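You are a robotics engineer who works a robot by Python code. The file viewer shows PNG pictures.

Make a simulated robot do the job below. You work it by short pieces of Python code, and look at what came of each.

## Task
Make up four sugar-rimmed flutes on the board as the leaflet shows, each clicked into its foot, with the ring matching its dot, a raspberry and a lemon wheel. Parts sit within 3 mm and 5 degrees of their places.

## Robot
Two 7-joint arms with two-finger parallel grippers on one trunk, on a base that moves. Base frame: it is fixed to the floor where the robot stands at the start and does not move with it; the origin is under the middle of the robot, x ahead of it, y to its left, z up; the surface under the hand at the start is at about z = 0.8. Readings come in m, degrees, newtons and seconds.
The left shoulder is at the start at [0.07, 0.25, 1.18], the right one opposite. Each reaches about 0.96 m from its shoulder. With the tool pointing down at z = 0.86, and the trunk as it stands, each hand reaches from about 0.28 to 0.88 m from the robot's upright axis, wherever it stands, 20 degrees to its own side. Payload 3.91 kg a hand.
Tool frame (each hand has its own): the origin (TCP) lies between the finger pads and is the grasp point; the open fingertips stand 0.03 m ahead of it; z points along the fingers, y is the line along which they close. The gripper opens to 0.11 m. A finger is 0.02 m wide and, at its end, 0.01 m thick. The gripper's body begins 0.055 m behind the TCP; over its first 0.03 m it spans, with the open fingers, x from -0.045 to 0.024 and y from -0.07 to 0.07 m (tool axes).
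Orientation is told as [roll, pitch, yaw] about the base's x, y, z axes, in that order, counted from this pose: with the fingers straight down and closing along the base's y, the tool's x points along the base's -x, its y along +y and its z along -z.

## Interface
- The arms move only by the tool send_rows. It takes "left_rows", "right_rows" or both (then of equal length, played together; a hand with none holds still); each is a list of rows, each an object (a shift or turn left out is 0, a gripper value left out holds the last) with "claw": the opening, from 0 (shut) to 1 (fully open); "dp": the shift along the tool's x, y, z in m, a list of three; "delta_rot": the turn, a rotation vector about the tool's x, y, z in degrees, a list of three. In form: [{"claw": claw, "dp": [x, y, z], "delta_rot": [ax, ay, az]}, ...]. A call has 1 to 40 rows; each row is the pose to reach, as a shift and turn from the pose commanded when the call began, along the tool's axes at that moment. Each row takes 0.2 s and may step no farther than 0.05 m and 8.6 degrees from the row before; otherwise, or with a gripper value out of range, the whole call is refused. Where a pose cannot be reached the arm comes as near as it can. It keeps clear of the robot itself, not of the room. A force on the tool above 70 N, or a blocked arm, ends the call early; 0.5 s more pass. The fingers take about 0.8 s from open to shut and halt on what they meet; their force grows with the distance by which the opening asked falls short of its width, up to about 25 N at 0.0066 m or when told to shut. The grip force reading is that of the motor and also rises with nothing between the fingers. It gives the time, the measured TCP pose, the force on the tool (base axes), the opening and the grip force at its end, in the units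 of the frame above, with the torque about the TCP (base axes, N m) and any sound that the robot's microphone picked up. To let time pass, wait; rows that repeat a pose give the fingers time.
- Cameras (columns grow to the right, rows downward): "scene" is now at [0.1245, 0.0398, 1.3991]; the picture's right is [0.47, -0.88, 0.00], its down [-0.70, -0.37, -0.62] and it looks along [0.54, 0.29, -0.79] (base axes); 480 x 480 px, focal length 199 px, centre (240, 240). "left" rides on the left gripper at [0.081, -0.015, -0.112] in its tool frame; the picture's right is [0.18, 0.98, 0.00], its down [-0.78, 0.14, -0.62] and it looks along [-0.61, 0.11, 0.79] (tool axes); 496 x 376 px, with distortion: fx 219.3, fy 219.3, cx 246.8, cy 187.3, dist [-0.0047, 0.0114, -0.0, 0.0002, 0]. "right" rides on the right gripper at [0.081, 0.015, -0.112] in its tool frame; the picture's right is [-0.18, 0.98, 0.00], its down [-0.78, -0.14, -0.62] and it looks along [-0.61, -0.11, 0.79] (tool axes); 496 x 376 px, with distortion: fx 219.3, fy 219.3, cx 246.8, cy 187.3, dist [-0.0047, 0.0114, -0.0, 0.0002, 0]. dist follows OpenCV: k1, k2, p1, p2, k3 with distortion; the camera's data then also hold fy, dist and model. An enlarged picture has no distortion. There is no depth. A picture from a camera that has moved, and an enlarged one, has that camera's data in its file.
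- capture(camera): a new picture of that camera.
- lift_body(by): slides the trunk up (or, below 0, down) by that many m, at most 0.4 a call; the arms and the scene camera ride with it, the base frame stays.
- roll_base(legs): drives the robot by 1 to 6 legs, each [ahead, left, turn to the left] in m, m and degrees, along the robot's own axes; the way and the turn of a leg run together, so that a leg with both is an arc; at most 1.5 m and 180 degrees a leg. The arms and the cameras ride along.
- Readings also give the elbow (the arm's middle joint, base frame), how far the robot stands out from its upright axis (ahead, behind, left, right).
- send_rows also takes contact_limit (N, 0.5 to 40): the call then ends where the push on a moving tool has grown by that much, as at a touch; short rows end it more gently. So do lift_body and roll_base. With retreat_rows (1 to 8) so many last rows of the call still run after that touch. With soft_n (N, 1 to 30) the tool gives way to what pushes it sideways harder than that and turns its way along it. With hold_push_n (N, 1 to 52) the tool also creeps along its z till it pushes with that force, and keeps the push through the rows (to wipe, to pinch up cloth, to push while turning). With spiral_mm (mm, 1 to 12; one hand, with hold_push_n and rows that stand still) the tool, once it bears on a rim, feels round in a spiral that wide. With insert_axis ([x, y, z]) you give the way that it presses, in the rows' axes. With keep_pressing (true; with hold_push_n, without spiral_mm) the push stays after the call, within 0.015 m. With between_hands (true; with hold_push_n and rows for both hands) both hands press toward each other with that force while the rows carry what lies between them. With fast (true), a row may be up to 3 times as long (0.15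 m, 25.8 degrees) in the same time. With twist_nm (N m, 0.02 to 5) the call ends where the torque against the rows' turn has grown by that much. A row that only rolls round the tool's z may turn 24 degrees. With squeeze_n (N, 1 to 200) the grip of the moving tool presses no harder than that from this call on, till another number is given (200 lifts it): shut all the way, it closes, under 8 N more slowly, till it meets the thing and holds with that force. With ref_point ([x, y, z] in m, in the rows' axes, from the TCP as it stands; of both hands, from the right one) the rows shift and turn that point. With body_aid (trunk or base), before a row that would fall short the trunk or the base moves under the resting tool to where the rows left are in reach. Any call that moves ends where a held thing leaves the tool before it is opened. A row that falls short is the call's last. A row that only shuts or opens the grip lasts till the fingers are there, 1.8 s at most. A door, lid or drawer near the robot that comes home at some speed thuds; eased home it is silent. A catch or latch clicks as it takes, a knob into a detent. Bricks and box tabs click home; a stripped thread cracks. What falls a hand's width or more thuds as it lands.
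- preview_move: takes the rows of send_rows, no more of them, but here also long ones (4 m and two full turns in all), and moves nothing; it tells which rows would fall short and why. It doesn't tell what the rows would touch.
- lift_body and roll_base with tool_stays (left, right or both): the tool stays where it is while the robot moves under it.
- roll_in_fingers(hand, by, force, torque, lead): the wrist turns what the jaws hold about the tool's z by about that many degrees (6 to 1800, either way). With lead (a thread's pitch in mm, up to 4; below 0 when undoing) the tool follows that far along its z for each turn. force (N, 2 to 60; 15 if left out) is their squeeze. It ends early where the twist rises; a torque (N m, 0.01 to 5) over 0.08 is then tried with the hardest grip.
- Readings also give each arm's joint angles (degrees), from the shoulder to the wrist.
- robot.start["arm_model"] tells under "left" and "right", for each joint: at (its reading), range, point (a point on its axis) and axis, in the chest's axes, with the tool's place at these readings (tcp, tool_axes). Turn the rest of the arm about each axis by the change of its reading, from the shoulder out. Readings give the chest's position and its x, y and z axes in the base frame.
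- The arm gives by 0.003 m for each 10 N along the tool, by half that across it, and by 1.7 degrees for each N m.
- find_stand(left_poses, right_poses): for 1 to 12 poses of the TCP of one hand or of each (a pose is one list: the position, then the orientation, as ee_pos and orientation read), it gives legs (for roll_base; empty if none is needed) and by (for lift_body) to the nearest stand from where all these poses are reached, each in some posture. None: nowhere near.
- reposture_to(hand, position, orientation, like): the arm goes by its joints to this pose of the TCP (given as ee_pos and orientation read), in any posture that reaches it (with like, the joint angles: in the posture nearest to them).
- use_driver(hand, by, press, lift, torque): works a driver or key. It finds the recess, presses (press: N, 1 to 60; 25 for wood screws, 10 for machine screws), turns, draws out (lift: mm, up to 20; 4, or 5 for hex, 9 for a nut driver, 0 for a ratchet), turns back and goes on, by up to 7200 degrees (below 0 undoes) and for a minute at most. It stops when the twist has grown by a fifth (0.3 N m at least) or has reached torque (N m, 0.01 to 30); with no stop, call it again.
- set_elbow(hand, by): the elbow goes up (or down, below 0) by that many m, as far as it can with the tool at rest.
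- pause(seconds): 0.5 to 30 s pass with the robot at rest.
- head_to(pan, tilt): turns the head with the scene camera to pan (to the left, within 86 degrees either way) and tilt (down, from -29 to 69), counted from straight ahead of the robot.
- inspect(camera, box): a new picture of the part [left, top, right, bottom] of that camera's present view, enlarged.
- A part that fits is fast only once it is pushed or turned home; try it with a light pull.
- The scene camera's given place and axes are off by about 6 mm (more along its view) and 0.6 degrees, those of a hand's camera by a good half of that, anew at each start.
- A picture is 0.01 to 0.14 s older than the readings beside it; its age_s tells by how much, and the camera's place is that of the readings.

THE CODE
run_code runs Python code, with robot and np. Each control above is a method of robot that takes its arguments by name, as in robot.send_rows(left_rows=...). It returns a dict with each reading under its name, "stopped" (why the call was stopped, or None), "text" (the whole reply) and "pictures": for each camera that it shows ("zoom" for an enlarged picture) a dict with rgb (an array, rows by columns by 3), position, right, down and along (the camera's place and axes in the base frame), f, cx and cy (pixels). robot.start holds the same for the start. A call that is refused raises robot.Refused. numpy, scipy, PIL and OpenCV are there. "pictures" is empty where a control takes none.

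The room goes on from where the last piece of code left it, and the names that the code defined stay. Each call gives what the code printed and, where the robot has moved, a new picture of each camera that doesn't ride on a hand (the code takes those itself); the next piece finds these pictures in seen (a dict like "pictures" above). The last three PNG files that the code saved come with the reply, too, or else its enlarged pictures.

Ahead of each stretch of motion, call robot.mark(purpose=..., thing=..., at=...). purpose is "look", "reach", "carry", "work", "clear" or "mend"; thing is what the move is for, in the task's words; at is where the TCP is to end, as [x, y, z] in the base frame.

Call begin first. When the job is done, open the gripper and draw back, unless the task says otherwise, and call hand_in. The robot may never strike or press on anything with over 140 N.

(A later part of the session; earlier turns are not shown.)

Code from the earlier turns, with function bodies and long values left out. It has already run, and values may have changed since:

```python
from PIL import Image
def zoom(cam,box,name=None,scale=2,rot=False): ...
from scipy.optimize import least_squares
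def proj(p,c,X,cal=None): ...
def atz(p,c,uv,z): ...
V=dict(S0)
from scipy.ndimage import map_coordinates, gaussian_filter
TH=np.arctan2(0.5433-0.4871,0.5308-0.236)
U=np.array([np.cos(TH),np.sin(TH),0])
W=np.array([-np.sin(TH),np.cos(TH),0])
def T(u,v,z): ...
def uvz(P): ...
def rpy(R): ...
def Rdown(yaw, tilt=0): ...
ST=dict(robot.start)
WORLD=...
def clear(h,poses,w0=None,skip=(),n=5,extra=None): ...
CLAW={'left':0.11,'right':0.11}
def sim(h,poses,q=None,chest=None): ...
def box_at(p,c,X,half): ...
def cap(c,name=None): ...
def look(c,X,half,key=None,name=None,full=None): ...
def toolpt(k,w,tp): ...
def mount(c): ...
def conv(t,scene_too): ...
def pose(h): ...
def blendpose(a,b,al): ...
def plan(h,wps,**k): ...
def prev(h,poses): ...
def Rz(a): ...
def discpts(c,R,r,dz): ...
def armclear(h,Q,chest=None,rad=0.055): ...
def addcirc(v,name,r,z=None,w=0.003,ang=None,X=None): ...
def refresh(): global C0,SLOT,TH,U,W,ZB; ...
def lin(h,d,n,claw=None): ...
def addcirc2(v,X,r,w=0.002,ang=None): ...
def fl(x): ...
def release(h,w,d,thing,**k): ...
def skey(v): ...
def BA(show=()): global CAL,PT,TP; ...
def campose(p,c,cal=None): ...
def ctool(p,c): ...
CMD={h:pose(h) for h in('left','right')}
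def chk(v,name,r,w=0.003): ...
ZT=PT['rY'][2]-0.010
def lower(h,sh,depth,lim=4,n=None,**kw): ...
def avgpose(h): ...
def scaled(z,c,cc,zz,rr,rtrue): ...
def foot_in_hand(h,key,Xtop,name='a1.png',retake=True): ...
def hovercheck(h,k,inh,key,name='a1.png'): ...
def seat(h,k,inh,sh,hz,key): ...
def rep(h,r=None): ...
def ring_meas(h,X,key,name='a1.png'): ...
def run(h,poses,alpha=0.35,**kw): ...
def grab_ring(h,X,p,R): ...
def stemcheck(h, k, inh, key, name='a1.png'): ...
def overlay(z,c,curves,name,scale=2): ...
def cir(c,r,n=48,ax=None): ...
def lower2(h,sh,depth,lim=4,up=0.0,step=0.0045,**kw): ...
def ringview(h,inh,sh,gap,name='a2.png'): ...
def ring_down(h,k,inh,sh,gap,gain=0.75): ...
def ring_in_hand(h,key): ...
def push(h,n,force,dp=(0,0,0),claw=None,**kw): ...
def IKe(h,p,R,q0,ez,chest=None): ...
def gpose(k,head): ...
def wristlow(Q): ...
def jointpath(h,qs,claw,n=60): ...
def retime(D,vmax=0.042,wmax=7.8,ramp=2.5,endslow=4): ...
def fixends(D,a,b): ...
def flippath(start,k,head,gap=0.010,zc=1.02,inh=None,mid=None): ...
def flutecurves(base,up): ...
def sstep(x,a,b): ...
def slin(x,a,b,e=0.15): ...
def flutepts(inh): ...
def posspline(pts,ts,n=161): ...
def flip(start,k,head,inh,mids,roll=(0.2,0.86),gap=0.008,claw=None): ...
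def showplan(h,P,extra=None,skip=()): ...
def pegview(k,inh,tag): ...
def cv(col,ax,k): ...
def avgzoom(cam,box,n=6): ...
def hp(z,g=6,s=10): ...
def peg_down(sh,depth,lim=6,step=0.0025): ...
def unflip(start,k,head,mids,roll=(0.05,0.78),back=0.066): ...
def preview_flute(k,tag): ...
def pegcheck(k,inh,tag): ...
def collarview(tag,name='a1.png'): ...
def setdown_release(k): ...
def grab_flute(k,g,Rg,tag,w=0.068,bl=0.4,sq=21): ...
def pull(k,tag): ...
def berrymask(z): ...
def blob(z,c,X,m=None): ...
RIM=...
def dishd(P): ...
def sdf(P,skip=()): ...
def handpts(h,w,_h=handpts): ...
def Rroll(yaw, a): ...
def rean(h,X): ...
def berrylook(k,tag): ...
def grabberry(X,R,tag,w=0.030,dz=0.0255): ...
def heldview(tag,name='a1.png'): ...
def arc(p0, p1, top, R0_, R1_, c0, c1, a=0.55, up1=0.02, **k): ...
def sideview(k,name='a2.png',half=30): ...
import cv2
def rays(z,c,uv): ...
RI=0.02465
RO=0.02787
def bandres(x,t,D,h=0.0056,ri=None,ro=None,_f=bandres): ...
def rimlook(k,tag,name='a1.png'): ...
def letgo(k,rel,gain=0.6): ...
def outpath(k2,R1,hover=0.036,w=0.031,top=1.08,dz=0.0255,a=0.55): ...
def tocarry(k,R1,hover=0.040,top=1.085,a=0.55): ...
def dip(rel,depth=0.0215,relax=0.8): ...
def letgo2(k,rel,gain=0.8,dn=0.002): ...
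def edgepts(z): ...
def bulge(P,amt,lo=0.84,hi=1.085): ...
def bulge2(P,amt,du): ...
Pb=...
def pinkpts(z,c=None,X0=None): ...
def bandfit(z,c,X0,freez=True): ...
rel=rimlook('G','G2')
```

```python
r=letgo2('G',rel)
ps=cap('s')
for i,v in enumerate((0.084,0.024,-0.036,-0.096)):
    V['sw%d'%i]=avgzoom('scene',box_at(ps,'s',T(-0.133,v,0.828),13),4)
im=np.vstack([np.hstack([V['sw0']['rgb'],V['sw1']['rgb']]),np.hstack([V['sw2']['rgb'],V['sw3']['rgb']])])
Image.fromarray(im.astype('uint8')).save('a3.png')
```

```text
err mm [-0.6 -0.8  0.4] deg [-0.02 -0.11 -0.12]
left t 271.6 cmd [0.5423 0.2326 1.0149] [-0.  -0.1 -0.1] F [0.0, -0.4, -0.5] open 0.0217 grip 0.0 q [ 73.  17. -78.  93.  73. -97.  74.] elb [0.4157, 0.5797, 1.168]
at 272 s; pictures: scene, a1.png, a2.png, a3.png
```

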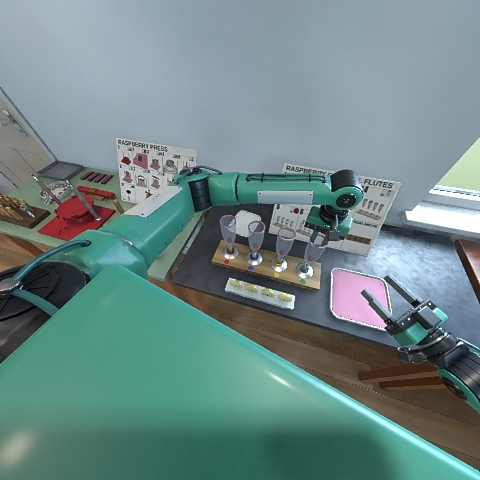

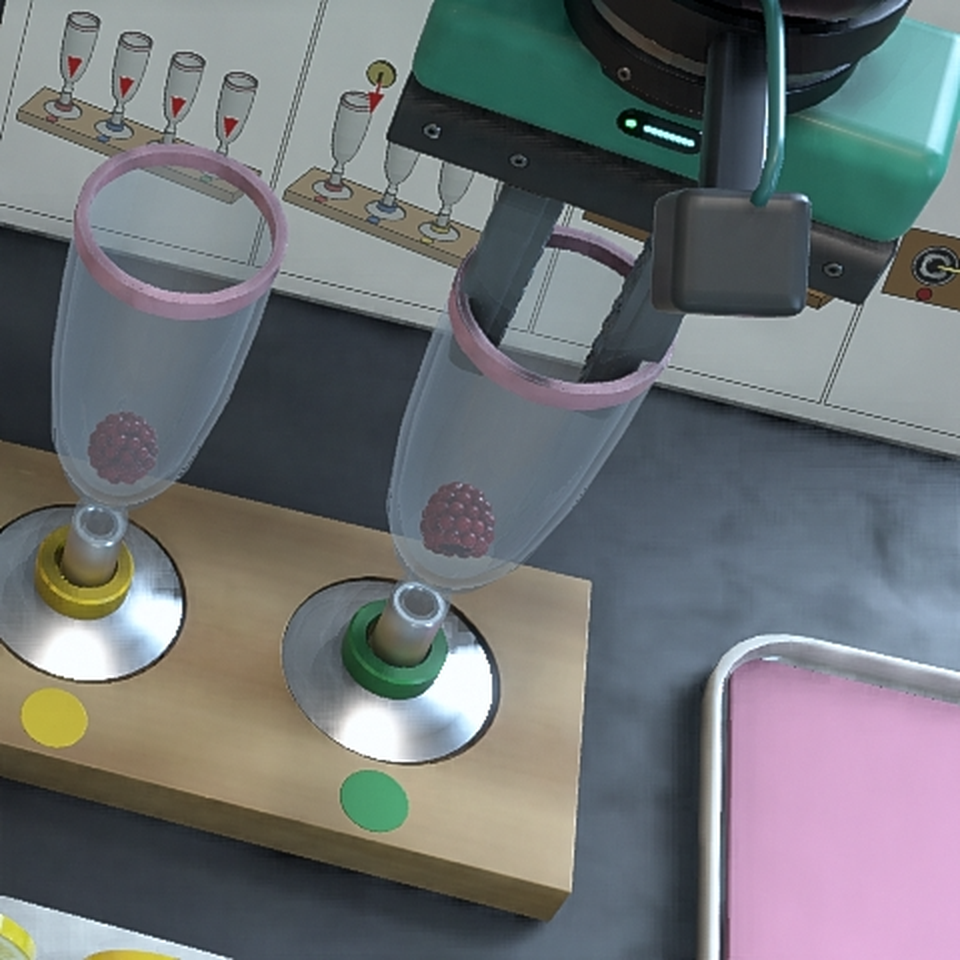

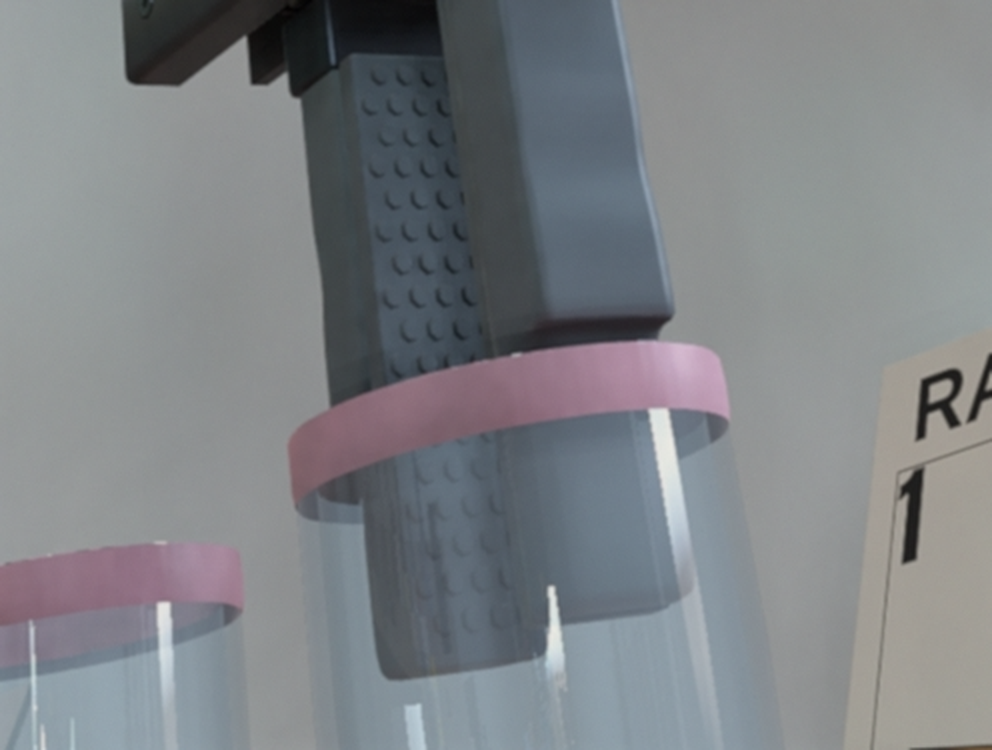

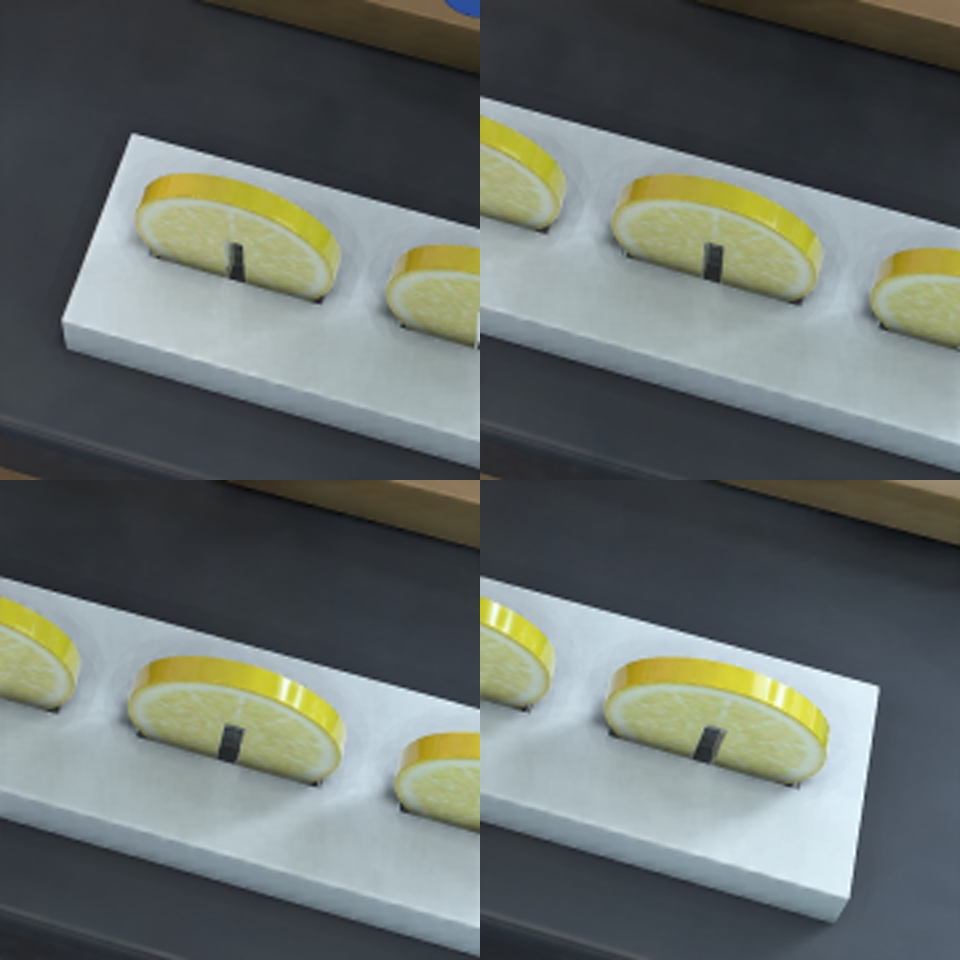

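```python
for tag,top,bot in(('sw0',(63,320),(67,349)),('sw3',(369,418),(355,442))):
    z=V[tag];b=atz(z,'s',np.array(bot,float),ZT)
    hs=np.linspace(0.805,0.825,201);d=[np.linalg.norm(atz(z,'s',np.array(top,float),h)[:2]-b[:2]) for h in hs];print(tag,uvz(b),hs[np.argmin(d)],min(d))
ZK=0.8135
for tag,uv in(('sw0',(133,134)),('sw0',(63,320)),('sw3',(399,207)),('sw3',(369,418)),('sw0',(152,257)),('sw0',(321,304)),('sw1',(143,256)),('sw1',(321,305)),('sw2',(137,256)),('sw2',(320,306)),('sw3',(129,255)),('sw3',(319,307))):
    print(tag,uv,uvz(atz(V[tag],'s',np.array(uv,float),ZK)))
def rectify(z,c,O,ex,ey,half=0.03,n=480):
    s=np.linspace(-half,half,n);A,B=np.meshgrid(s,-s);X=O+A[...,None]*ex+B[...,None]*ey
    uv=proj(z,c,X.reshape(-1,3))-.5;im=np.asarray(z['rgb']).astype(float)
    return np.stack([map_coordinates(im[...,k],[uv[:,1],uv[:,0]],order=1).reshape(n,n) for k in range(3)],2)
def gridim(im,half=0.03,step=0.01):
    im=im.copy();n=im.shape[0]
    for s in np.arange(-half,half+1e-9,step):
        i=int(round((s+half)/(2*half)*(n-1)));im[i,::4]=[255,0,0];im[::4,i]=[255,0,0]
    return im
ims=[gridim(rectify(V['sw%d'%i],'s',T(-0.1365,v,0.828),-W,np.array([0,0,1.]))) for i,v in enumerate((0.084,0.024,-0.036,-0.096))]
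Image.fromarray(np.vstack([np.hstack(ims[:2]),np.hstack(ims[2:])]).astype('uint8')).save('a1.png')
z=zoom('scene',box_at(cap('s'),'s',T(0.21,-0.075,0.885),12),'a2.png')
```

```text
sw0 [-0.1581  0.1191  0.7996] 0.8155 0.00019385602670540184
sw3 [-0.1586 -0.1299  0.7996] 0.8148 1.6171822479703266e-05
sw0 (133, 134) [-0.1079  0.1191  0.8135]
sw0 (63, 320) [-0.1572  0.1193  0.8135]
sw3 (399, 207) [-0.1088 -0.1303  0.8135]
sw3 (369, 418) [-0.1581 -0.1301  0.8135]
sw0 (152, 257) [-0.1366  0.1047  0.8135]
sw0 (321, 304) [-0.1365  0.0637  0.8135]
sw1 (143, 256) [-0.1368  0.0453  0.8135]
sw1 (321, 305) [-0.1366  0.0035  0.8135]
sw2 (137, 256) [-0.1369 -0.0148  0.8135]
sw2 (320, 306) [-0.1366 -0.0565  0.8135]
sw3 (129, 255) [-0.137  -0.0744  0.8135]
sw3 (319, 307) [-0.1368 -0.1164  0.8135]
at 272 s; pictures: a1.png, a2.png
```

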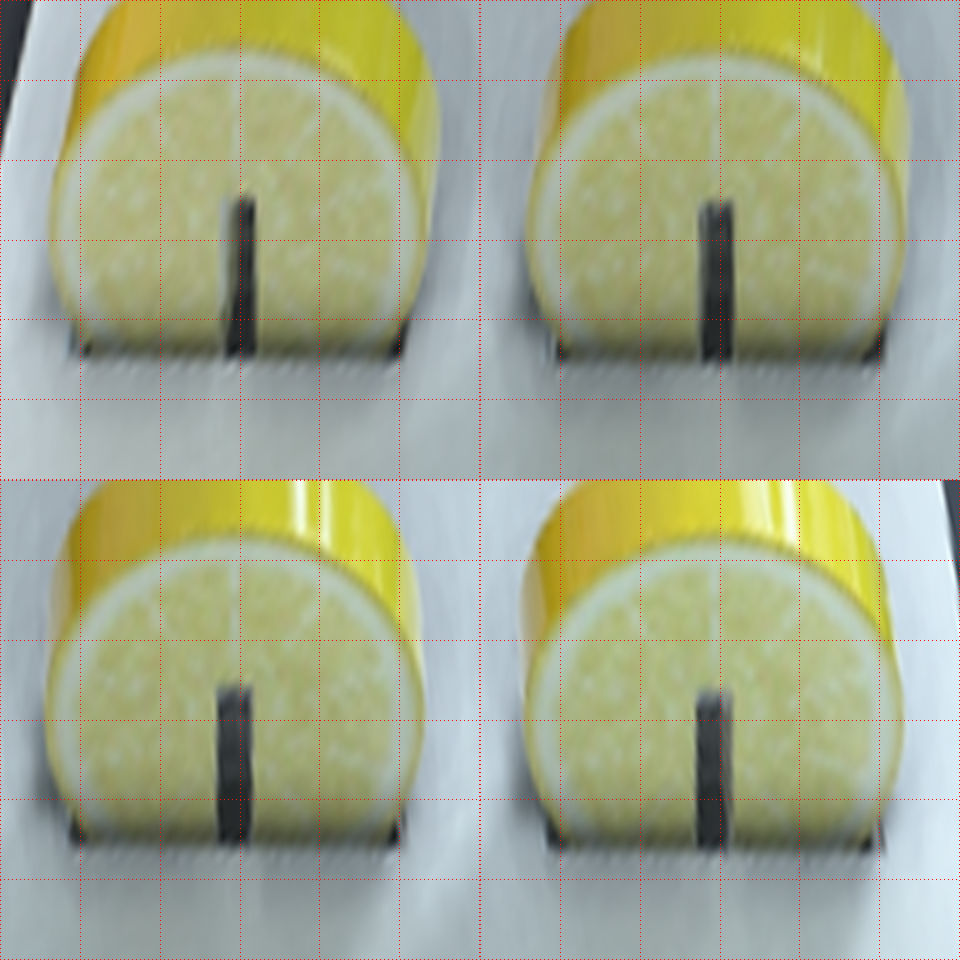

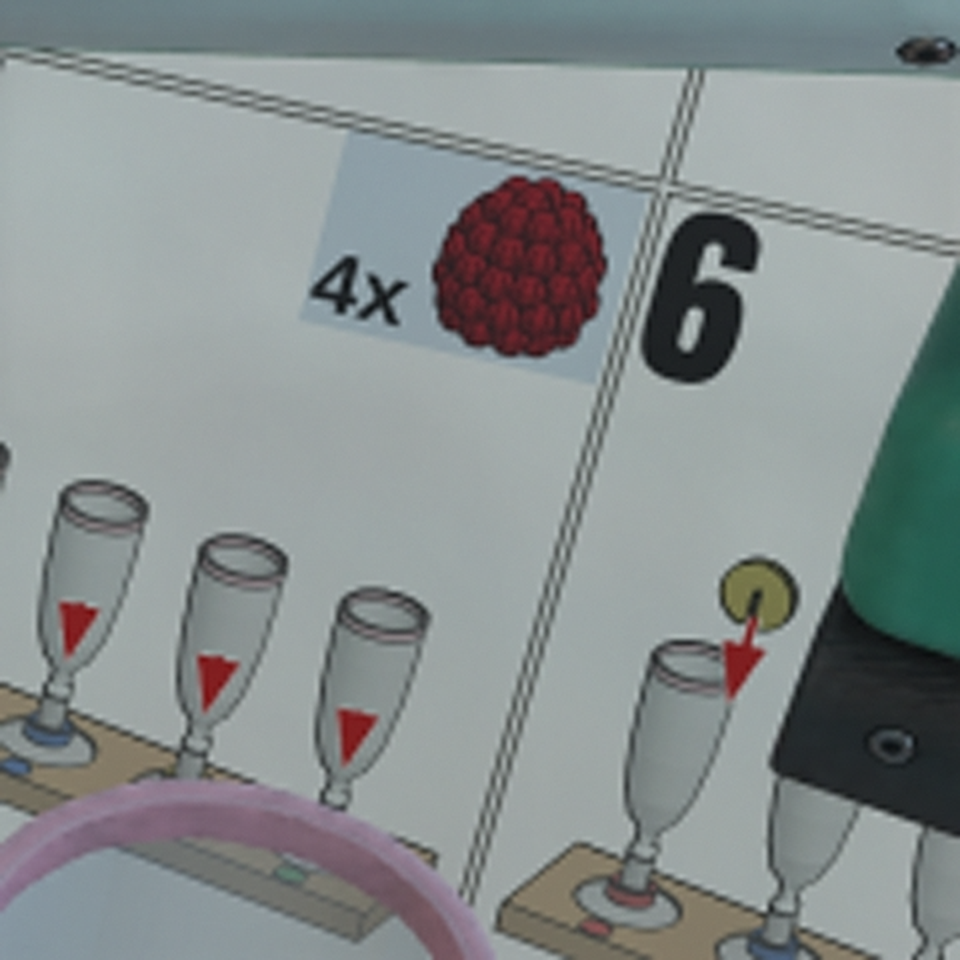

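```python
def leafpt(v,s): return T(0.164+0.0335*(v-0.023)+0.5*s,v,0.803+0.866*s)
ex=leafpt(-0.3,0)-leafpt(-0.2,0);ex/=np.linalg.norm(ex);ey=leafpt(-0.3,0.1)-leafpt(-0.3,0);ey/=np.linalg.norm(ey)
ps=cap('s')
for nm,v in(('a1.png',-0.335),('a2.png',-0.237)):
    O=leafpt(v,0.066);z=avgzoom('scene',box_at(ps,'s',O,26),4)
    Image.fromarray(rectify(z,'s',O,ex,ey,half=0.055,n=900).astype('uint8')).save(nm)
O=leafpt(-0.165,0.112);z=avgzoom('scene',box_at(ps,'s',O,12),4)
pr=cap('r');print(proj(pr,'r',O));z=avgzoom('right',box_at(pr,'r',O,31),4)
Image.fromarray(rectify(z,'r',O,ex,ey,half=0.025,n=700).astype('uint8')).save('a3.png')
```

```text
[[144.4584  -7.1179]]
at 272 s; pictures: a1.png, a2.png, a3.png
```

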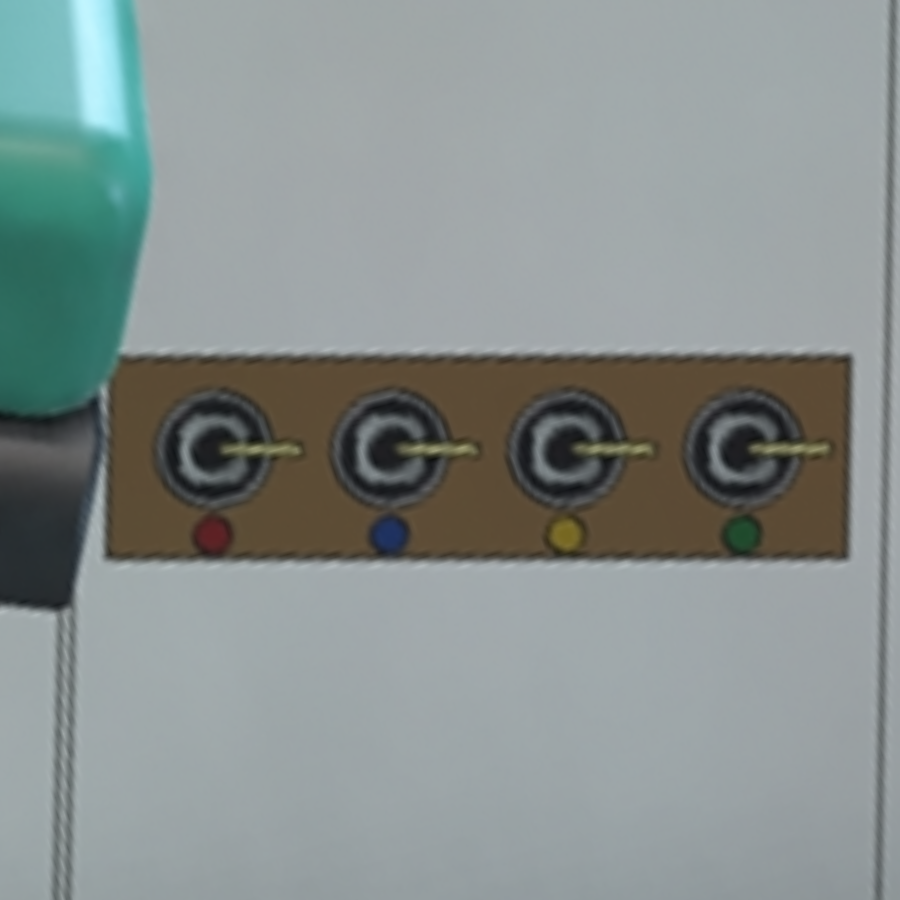

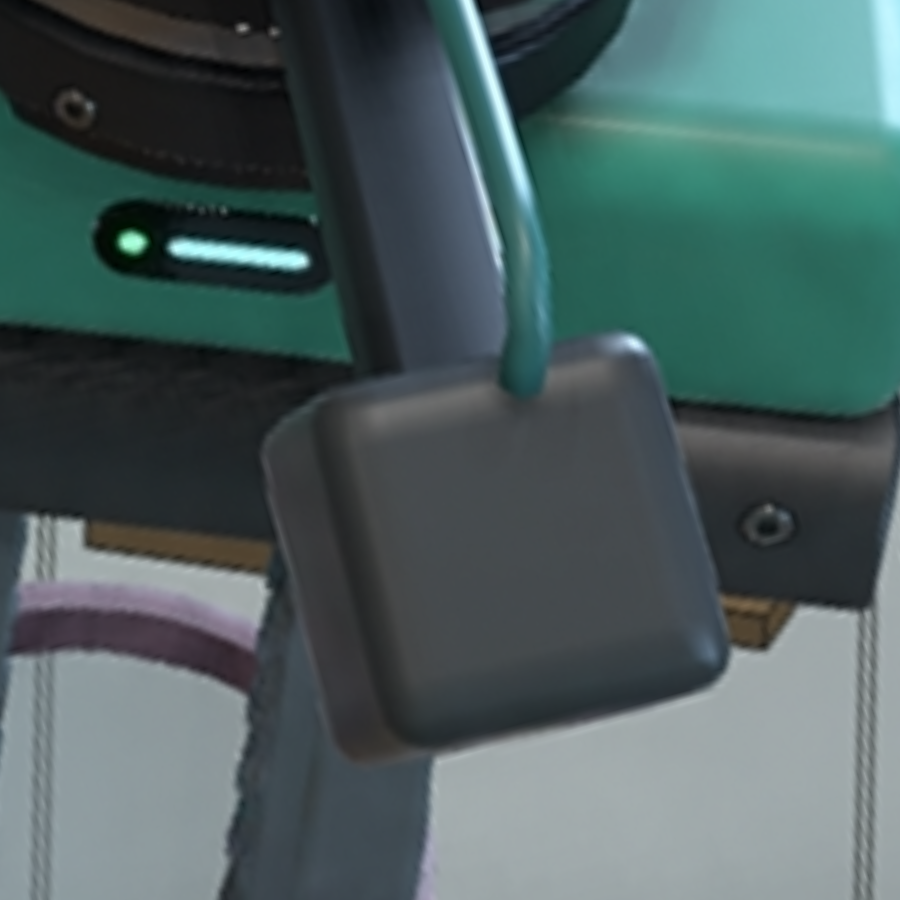

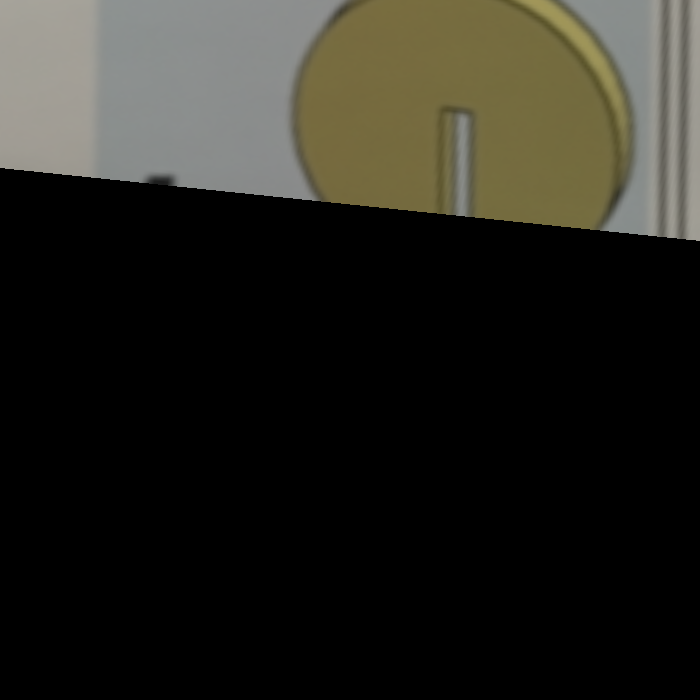

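```python
dd=np.array([PT[k] for k in('dR','dB','dY','dG')]);v=np.linalg.svd(dd[:,:2]-dd[:,:2].mean(0))[2][0];print('dots yaw',np.degrees(np.arctan2(-v[0]*np.sign(v[1]),abs(v[1]))),'TH',TH)
ZW=0.8297;UW=-0.1337
WH={0:T(UW,0.0842,ZW),1:T(UW,0.0243,ZW),2:T(UW,-0.0353,ZW),3:T(UW,-0.0952,ZW)}
for i in WH:
    u,v,_=uvz(WH[i]);WORLD['w%d'%i]=('box',((u-0.0035,v-0.0235,0.8),(u+0.0035,v+0.0235,ZW+0.0235)))
WORLD['rack']=('box',((-0.1585,-0.130,0.79),(-0.1085,0.119,0.815)))
pr_,Rr_=avgpose('right');hpr=np.vstack(list(handpts('right',0.074).values()))@Rr_.T+pr_;qq=np.array([uvz(x) for x in hpr]);WORLD['rh']=('box',(qq.min(0),qq.max(0)));print(WORLD['rh'])
YW=np.degrees(np.arctan2(U[1],U[0]))-90;RW=Rdown(YW);print(YW,RW[:,0],W,RW[:,1],U)
def towheel(i,rise,w=0.022,hover=0.030,top=1.078,a=0.6):
    p,R=CMD['left'];w0=CLAW['left']
    P0=[(p+[0,0,d],R,w0) for d in rise]
    pre=WH[i]+[0,0,0.039+hover]
    D=arc(pre,p+[0,0,rise[-1]],top,RW,R,w,w0,a=a)[::-1];n=len(D)
    D=[(q,blendpose((q,R),(q,RW),float(slin(j/(n-1),0.1,0.85)))[1],w0+(w-w0)*float(sstep(j/n,0.25,0.6))) for j,(q,_,_) in enumerate(D)]
    return P0,retime(D,vmax=0.044,wmax=8.2,ramp=1.8,endslow=3.5),pre
P0,P1,pre=towheel(3,(0.003,0.008,0.015,0.026,0.040),a=0.3)
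Q=showplan('left',P1);print(np.array([np.r_[uvz(q[0]),rpy(q[1])[2]] for q in P0+P1]).round(3))
for i,k in zip((3,2,1,0),'GYBR'):
    Q2,E=sim('left',[(WH[i]+[0,0,0.039],RW,None)]*2,q=Q[-1]);Q3,E3=sim('left',[(RIM[k]-0.026*W+[0,0,0.09],RW,None)]*2,q=Q2[-1]);print(i,Q2[-1].round(),armclear('left',Q2,rad=0.045),clear('left',[(WH[i]+[0,0,0.039],RW,0.022)],n=4),Q3[-1].round())
```

```text
dots yaw 10.800757128861619 TH 0.188522646853792
('box', (array([-0.336 , -0.497 ,  0.9213]), array([-0.0892, -0.2531,  1.0914])))
-79.19844799264246 [-0.1874  0.9823  0.    ] [-0.1874  0.9823  0.    ] [0.9823 0.1874 0.    ] [0.9823 0.1874 0.    ]
15 rows [(('tip', 'w3'), 17, 14), (('tip', 'FG'), 28, 0), (('tip', 'w2'), 32, 14), (('body', 'FG'), 32, 11), (('body', 'FY'), 36, 11), (('fing', 'w3'), 43, 14)]
[[  76.   17.  -75.   95.   77. -101.   75.]
 [  75.   23.  -78.  113.   80. -101.   53.]
 [  72.   24.  -85.  117.   74.  -94.   17.]] [ 65.  25. -93. 112.  64. -87.  10.] elbow [0.38 0.63 1.12] 0.0 (np.float64(0.078), 'FR', 14) every row is in reach
[[  0.     -0.149   1.018  -0.05 ]
 [  0.     -0.149   1.023  -0.05 ]
 [  0.     -0.149   1.03   -0.05 ]
 [  0.     -0.149   1.041  -0.05 ]
 [  0.     -0.149   1.055  -0.05 ]
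 [ -0.009  -0.146   1.068  -0.05 ]
 [ -0.037  -0.134   1.076  -4.746]
 [ -0.056  -0.127   1.077 -12.409]
 [ -0.072  -0.12    1.074 -20.072]
 [ -0.087  -0.114   1.07  -27.735]
 [ -0.098  -0.11    1.064 -35.398]
 [ -0.106  -0.106   1.055 -43.062]
 [ -0.113  -0.104   1.044 -50.725]
 [ -0.118  -0.102   1.031 -58.388]
 [ -0.122  -0.1     1.015 -66.051]
 [ -0.126  -0.098   0.996 -73.714]
 [ -0.131  -0.096   0.961 -79.198]
 [ -0.133  -0.095   0.929 -79.198]
 [ -0.134  -0.095   0.909 -79.198]
 [ -0.134  -0.095   0.899 -79.198]]
3 [ 63.  24. -94. 110.  61. -84.   9.] (np.float64(0.066), 'FB', 1) [(('tip', 'w3'), 7, 0), (('fing', 'w3'), 15, 0), (('tip', 'rack'), 24, 0), (('tip', 'w2'), 27, 0)] [  82.   13.  -78.   90.   83. -100.   -4.]
2 [ 62.  33. -95. 116.  60. -83.   7.] (np.float64(0.071), 'FB', 0) [(('tip', 'w2'), 7, 0), (('fing', 'w2'), 15, 0), (('tip', 'rack'), 24, 0), (('tip', 'w1'), 27, 0)] [ 83.  28. -79. 102.  85. -99.  -6.]
1 [ 62.  42. -96. 121.  59. -80.   4.] (np.float64(0.072), 'FB', 0) [(('tip', 'w1'), 7, 0), (('fing', 'w1'), 15, 0), (('tip', 'rack'), 24, 0), (('tip', 'w2'), 27, 0)] [ 83.  42. -79. 110.  87. -97. -11.]
0 [ 62.  52. -97. 124.  59. -77.  -1.] (np.float64(0.074), 'FB', 0) [(('tip', 'w0'), 7, 0), (('fing', 'w0'), 15, 0), (('tip', 'rack'), 24, 0), (('tip', 'w1'), 27, 0)] [ 83.  56. -80. 115.  89. -96. -21.]
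at 272 s; pictures: scene
```

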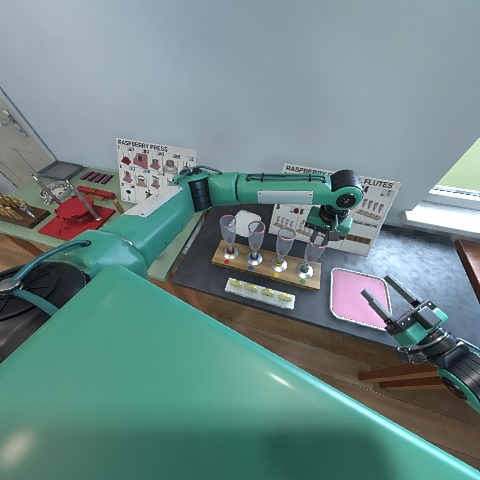

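```python
def wheelcurves(c,ax,up=np.array([0,0,1.]),t=0.0035,r=0.0235):
    ex=np.cross(up,ax);a=np.linspace(0,2*np.pi,73);C=np.outer(np.cos(a),ex)*r+np.outer(np.sin(a),up)*r
    s=np.linspace(-r,0.0045,12);S=np.vstack([np.outer(s,up)+sg*0.00215*ex for sg in(-1,1)])
    return [(c+C-t*ax,'cyan'),(c+C+t*ax,'magenta'),(c+S-t*ax,'red')]
def wheellook(i,tag):
    z=avgzoom('left',box_at(cap('l'),'l',WH[i]+[0,0,0.02],60),3);V['l'+tag]=z;pc,Rc=pose('left');pa,Ra=avgpose('left')
    w=ST['left_opening'];tips=np.array([[x,s*(w/2+t),0.03] for x in(-.01,.01) for s in(-1,1) for t in(0,.01)])
    c=pc+Rc@(Ra.T@(WH[i]-pa));print('wheel in tool by map',(Ra.T@(WH[i]-pa)*1000).round(1),'cam-avg',((pc-pa)*1000).round(1))
    overlay(z,'l',wheelcurves(c,U)+[(pc+tips@Rc.T,'blue')],'a1.png')
robot.mark(purpose='reach',thing='first lemon wheel',at=fl(WH[3]+[0,0,0.039]))
r=run('left',P0+P1,alpha=0.25)
wheellook(3,'w3a')
z=look('s',T(-0.06,-0.06,0.9),60,'sw3a','a2.png')
```

```text
err mm [ 0.8 -1.  -0.8] deg [0.21 0.02 0.05]
left t 276.6 cmd [0.401  0.2605 0.8985] [  0.    0.1 -79.2] F [-0.6, 0.7, 0.2] open 0.0217 grip 0.0 q [ 66.  24. -94. 112.  64. -86.  11.] elb [0.3838, 0.6293, 1.1233]
wheel in tool by map [ 0.9 -0.6 68.2] cam-avg [-0.5  0.7 -0.9]
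at 277 s; pictures: scene, a1.png, a2.png
```

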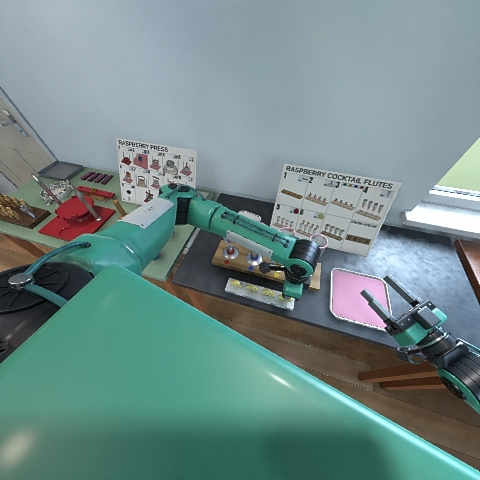

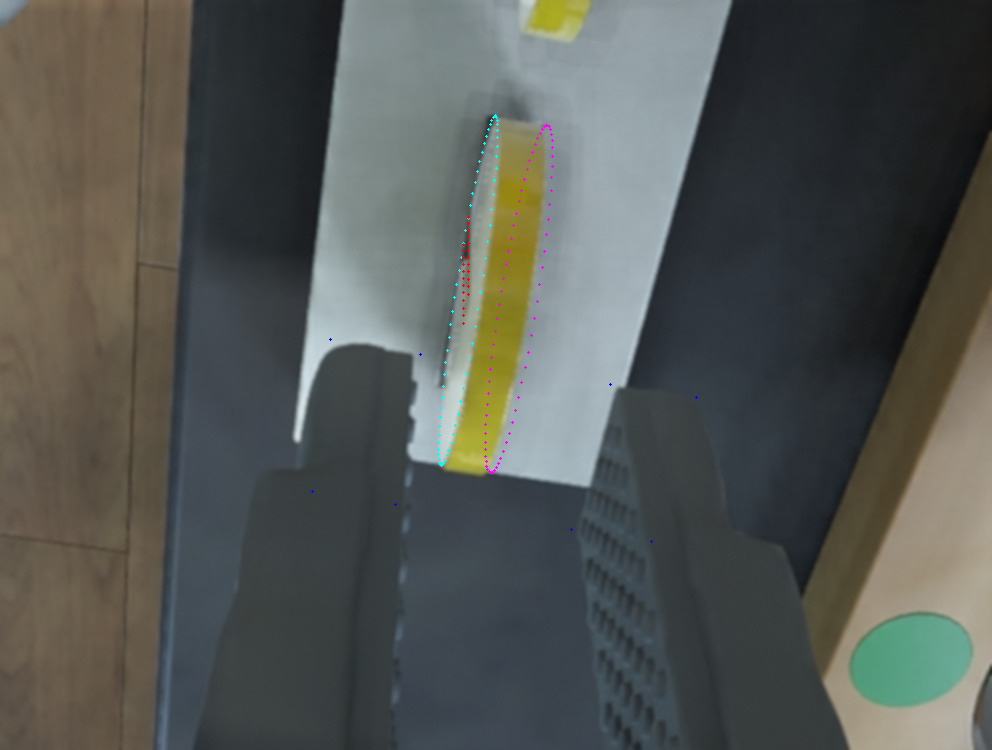

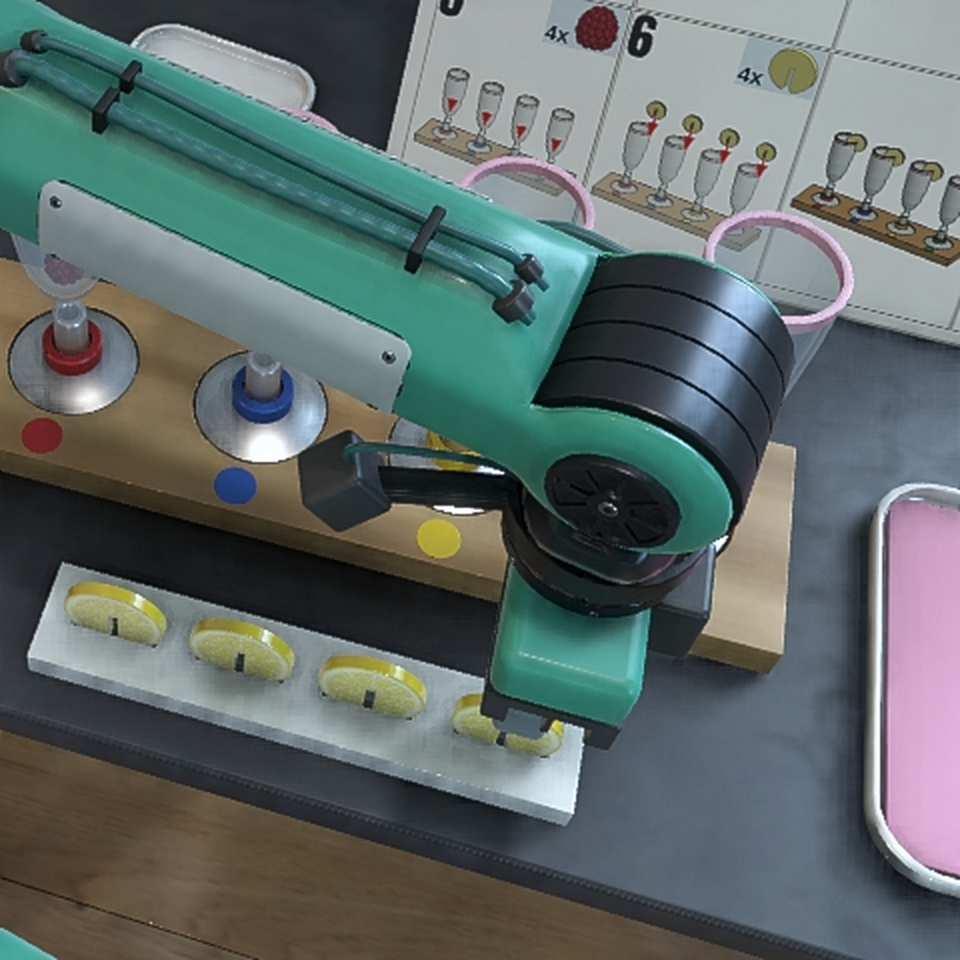

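```python
UW=-0.1342
for i in WH:
    u,v,_=uvz(WH[i]);WH[i]=T(UW,v,ZW);WORLD['w%d'%i]=('box',((UW-0.003,v-0.0235,0.8),(UW+0.003,v+0.0235,ZW+0.0235)))
def wheelcurves(c,ax,up=np.array([0,0,1.]),t=0.003,r=0.0235,_f=wheelcurves): return _f(c,ax,up,t,r)
WG=0.0038
def grabwheel(i,tag,sh=np.zeros(3)):
    g=WH[i]+[0,0,0.039]+sh
    P=plan('left',[(g,RW,0.018)],vmax=0.014,endslow=3)
    r=run('left',P+[(g,RW,WG)],squeeze_n=5,alpha=0.25)
    pa,Ra=avgpose('left');wi=Ra.T@(WH[i]-pa);print('wheel in tool by map',(wi*1000).round(1));wi[1]=0
    wheelview(wi,tag);return wi
def wheelview(wi,tag,name='a1.png'):
    pc,Rc=pose('left');c=pc+Rc@wi;z=avgzoom('left',box_at(cap('l'),'l',c,50),3);V['l'+tag]=z
    overlay(z,'l',wheelcurves(c,Rc[:,1],-Rc[:,2]),name)
wi=grabwheel(3,'w3b',sh=np.array([-0.0003,0.0003,0]))
z=look('s',WH[3],16,'sw3b','a2.png')
```

```text
err mm [ 1.6 -0.6  1. ] deg [-0.17 -0.03 -0.1 ]
left t 278.9 cmd [0.4004 0.2608 0.869 ] [ -0.   -0.  -79.2] F [-0.2, 0.6, 1.0] open 0.0051 grip 14.0 q [ 64.  24. -96. 110.  61. -84.  10.] elb [0.3764, 0.6281, 1.1074]
wheel in tool by map [ 0.7 -1.2 40. ]
at 279 s; pictures: scene, a1.png, a2.png
```

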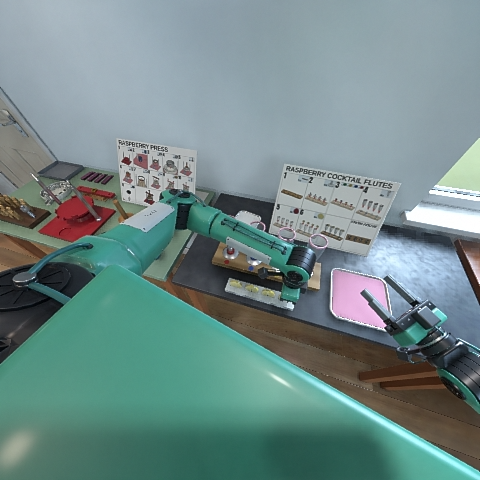

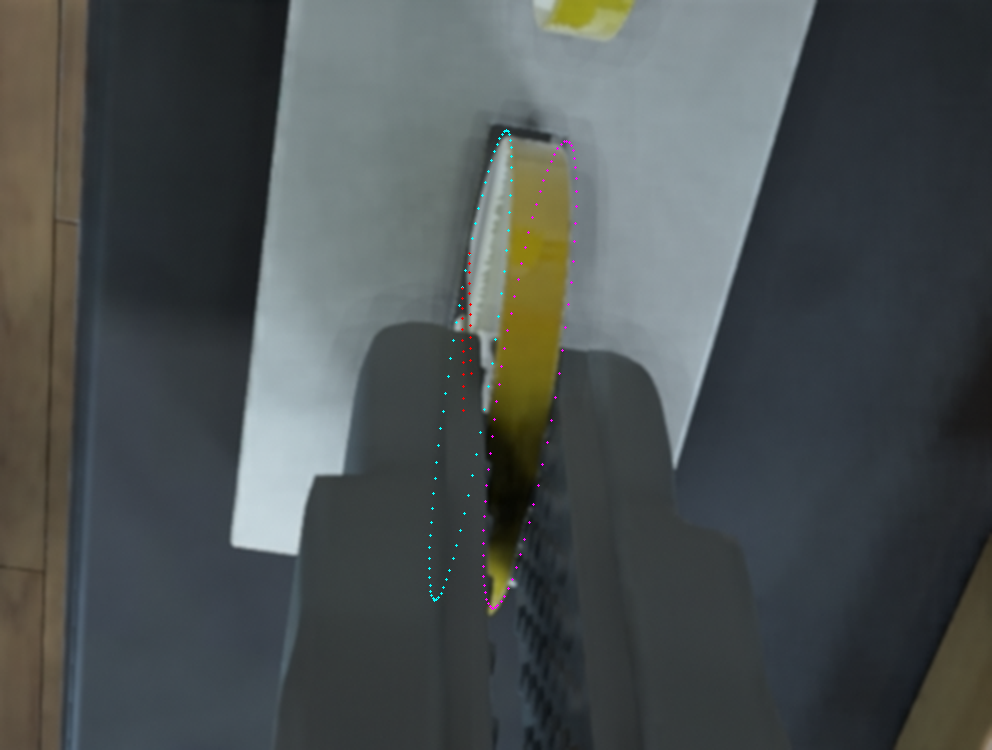

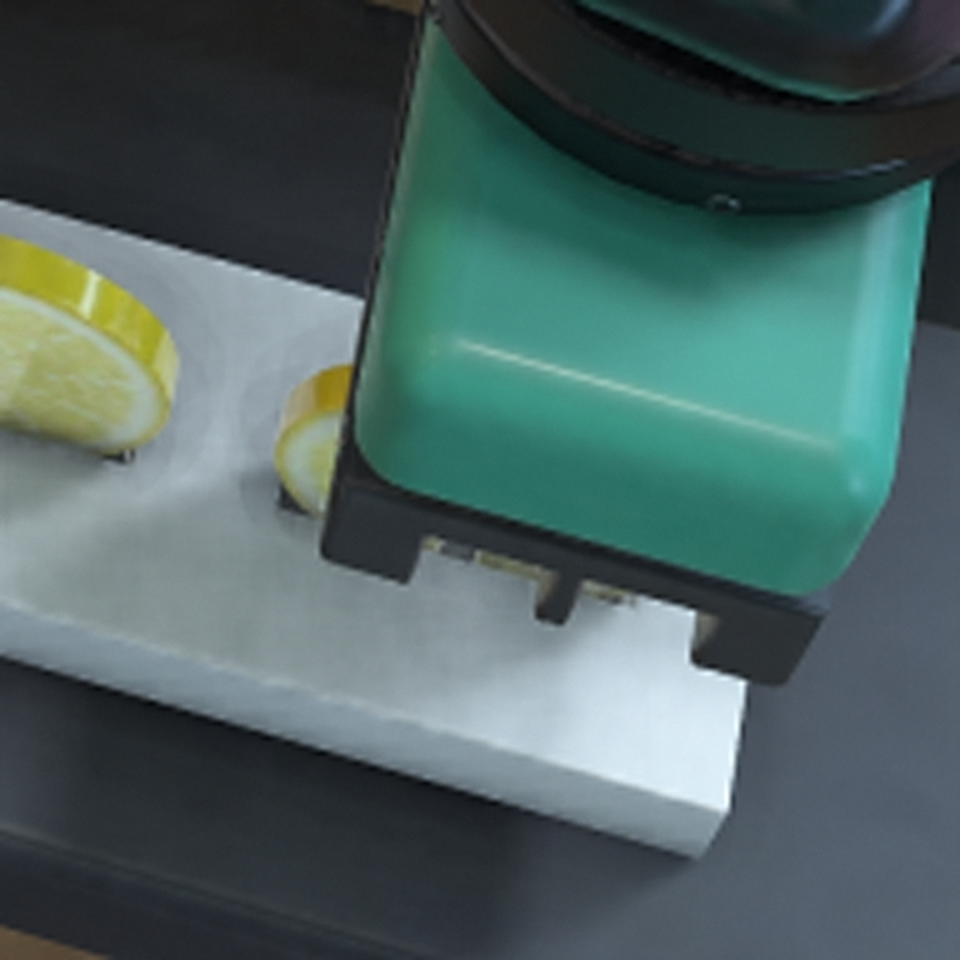

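```python
RS=0.02626
def wpts(wi):
    a=np.linspace(0,2*np.pi,25)[:-1];return np.vstack([wi+np.c_[0.0235*np.cos(a),np.full(24,s),0.0235*np.sin(a)] for s in(-.003,.003)])
def wcarry(k,wi,gap=0.005,top=1.108,a=0.45):
    p,R=CMD['left'];end=RIM[k]-RS*W+[0,0,0.0235+gap]-RW@wi
    P0=[(p+[0,0,d],R,None) for d in(0.002,0.006,0.013)]
    P=retime(arc(p+[0,0,0.013],end,top,R,RW,0,0,a=a),vmax=0.044,ramp=1.6,endslow=5)
    P=[(q,Rq,None) for q,Rq,_ in P[:-1]]+[(end+[0,0,0.0015],RW,None),(end,RW,None)]
    return P0+P,end
wi=np.array([0.0004,0,0.0397]);WORLD.pop('w3')
P,end=wcarry('G',wi)
Q=showplan('left',[(p,R,0.005) for p,R,_ in P],wpts(wi),skip=('rack','table'));print(np.array([uvz(q[0]) for q in P]).round(3))
```

```text
15 rows [(('held', 'FG'), 7, 14), (('held', 'w2'), 12, 0), (('tip', 'w2'), 26, 0), (('fing', 'w2'), 30, 0), (('body', 'FG'), 32, 4), (('body', 'FY'), 37, 4)]
[[ 64.  24. -95. 110.  62. -83.  10.]
 [ 72.  25. -88. 116.  73. -92.  12.]
 [ 83.  16. -80.  97.  85. -99.   1.]] [ 82.  14. -81.  90.  82. -97.  -4.] elbow [0.43 0.56 1.23] 0.0 (np.float64(0.068), 'FB', 0) every row is in reach
[[-0.134 -0.095  0.871]
 [-0.134 -0.095  0.875]
 [-0.134 -0.095  0.882]
 [-0.134 -0.095  0.9  ]
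 [-0.132 -0.096  0.939]
 [-0.128 -0.099  0.98 ]
 [-0.121 -0.103  1.02 ]
 [-0.109 -0.111  1.059]
 [-0.086 -0.124  1.09 ]
 [-0.056 -0.143  1.104]
 [-0.03  -0.158  1.105]
 [-0.012 -0.17   1.098]
 [-0.004 -0.175  1.087]
 [-0.001 -0.176  1.081]
 [-0.001 -0.176  1.08 ]]
at 279 s; pictures: scene
```

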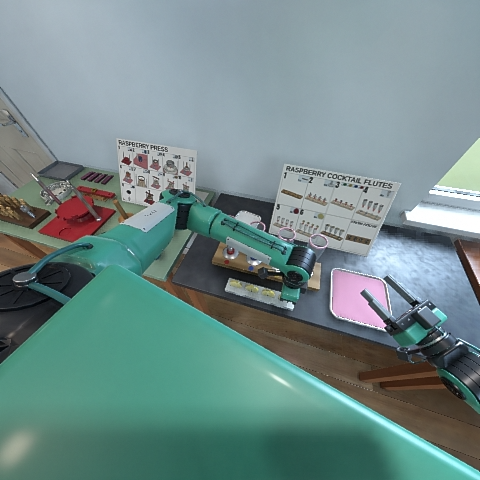

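```python
robot.mark(purpose='carry',thing='lemon wheel onto the green flute\'s rim',at=fl(end-[0,0,0.033]))
r=run('left',P,alpha=0.2)
def wcheck(k,wi,tag,hr=46):
    pa,Ra=avgpose('left');c=pa+Ra@wi
    rel=rimlook(k,tag+'rim');pc,Rc=pose('left')
    z=V['l'+tag+'rim'];Xc=pc+Rc@rel
    overlay(z,'l',[(cir(Xc,RI,72),'cyan'),(cir(Xc,RO,72),'lime')]+wheelcurves(pc+Rc@wi,Rc[:,1],-Rc[:,2]),'a1.png')
    d=Ra@(rel-wi);off=np.array([d@U,d@W-RS,d[2]]);print('rim seat minus wheel centre, u v z mm',(off*1000).round(1))
    z=avgzoom('scene',box_at(cap('s'),'s',c-[0,0,0.015],15),3);V['s'+tag]=z
    overlay(z,'s',[(cir(RIM[k],RI,72),'cyan'),(cir(RIM[k],RO,72),'lime')]+wheelcurves(c,Ra[:,1],-Ra[:,2]),'a2.png')
    z=avgzoom('right',box_at(cap('r'),'r',c-[0,0,0.015]+0.01*W,hr),3);V['r'+tag]=z
    Image.fromarray(z['rgb'].astype('uint8')).resize((992,750),Image.LANCZOS).rotate(180).save('a3.png')
    return off
off=wcheck('G',wi,'wG1')
```

```text
err mm [ 0.6  1.8 -1.3] deg [-0.08 -0.01 -0.04]
left t 283.0 cmd [0.546  0.2065 1.0794] [ -0.   -0.  -79.2] F [1.3, -0.3, -0.2] open 0.0052 grip 5.4 q [ 83.  14. -81.  90.  83. -97.  -3.] elb [0.4316, 0.5605, 1.2337]
rim in tool: fixed z [24.9  0.7 66.8] (0.68, 0.22) free z [24.8  0.7 67. ] (0.72, 0.22) by map [25.1 -1.  66.9] cam-avg [ 0.2  0.5 -0.1]
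rim seat minus wheel centre, u v z mm [  0.7  -1.8 -27.2]
at 283 s; pictures: scene, a1.png, a2.png, a3.png
```

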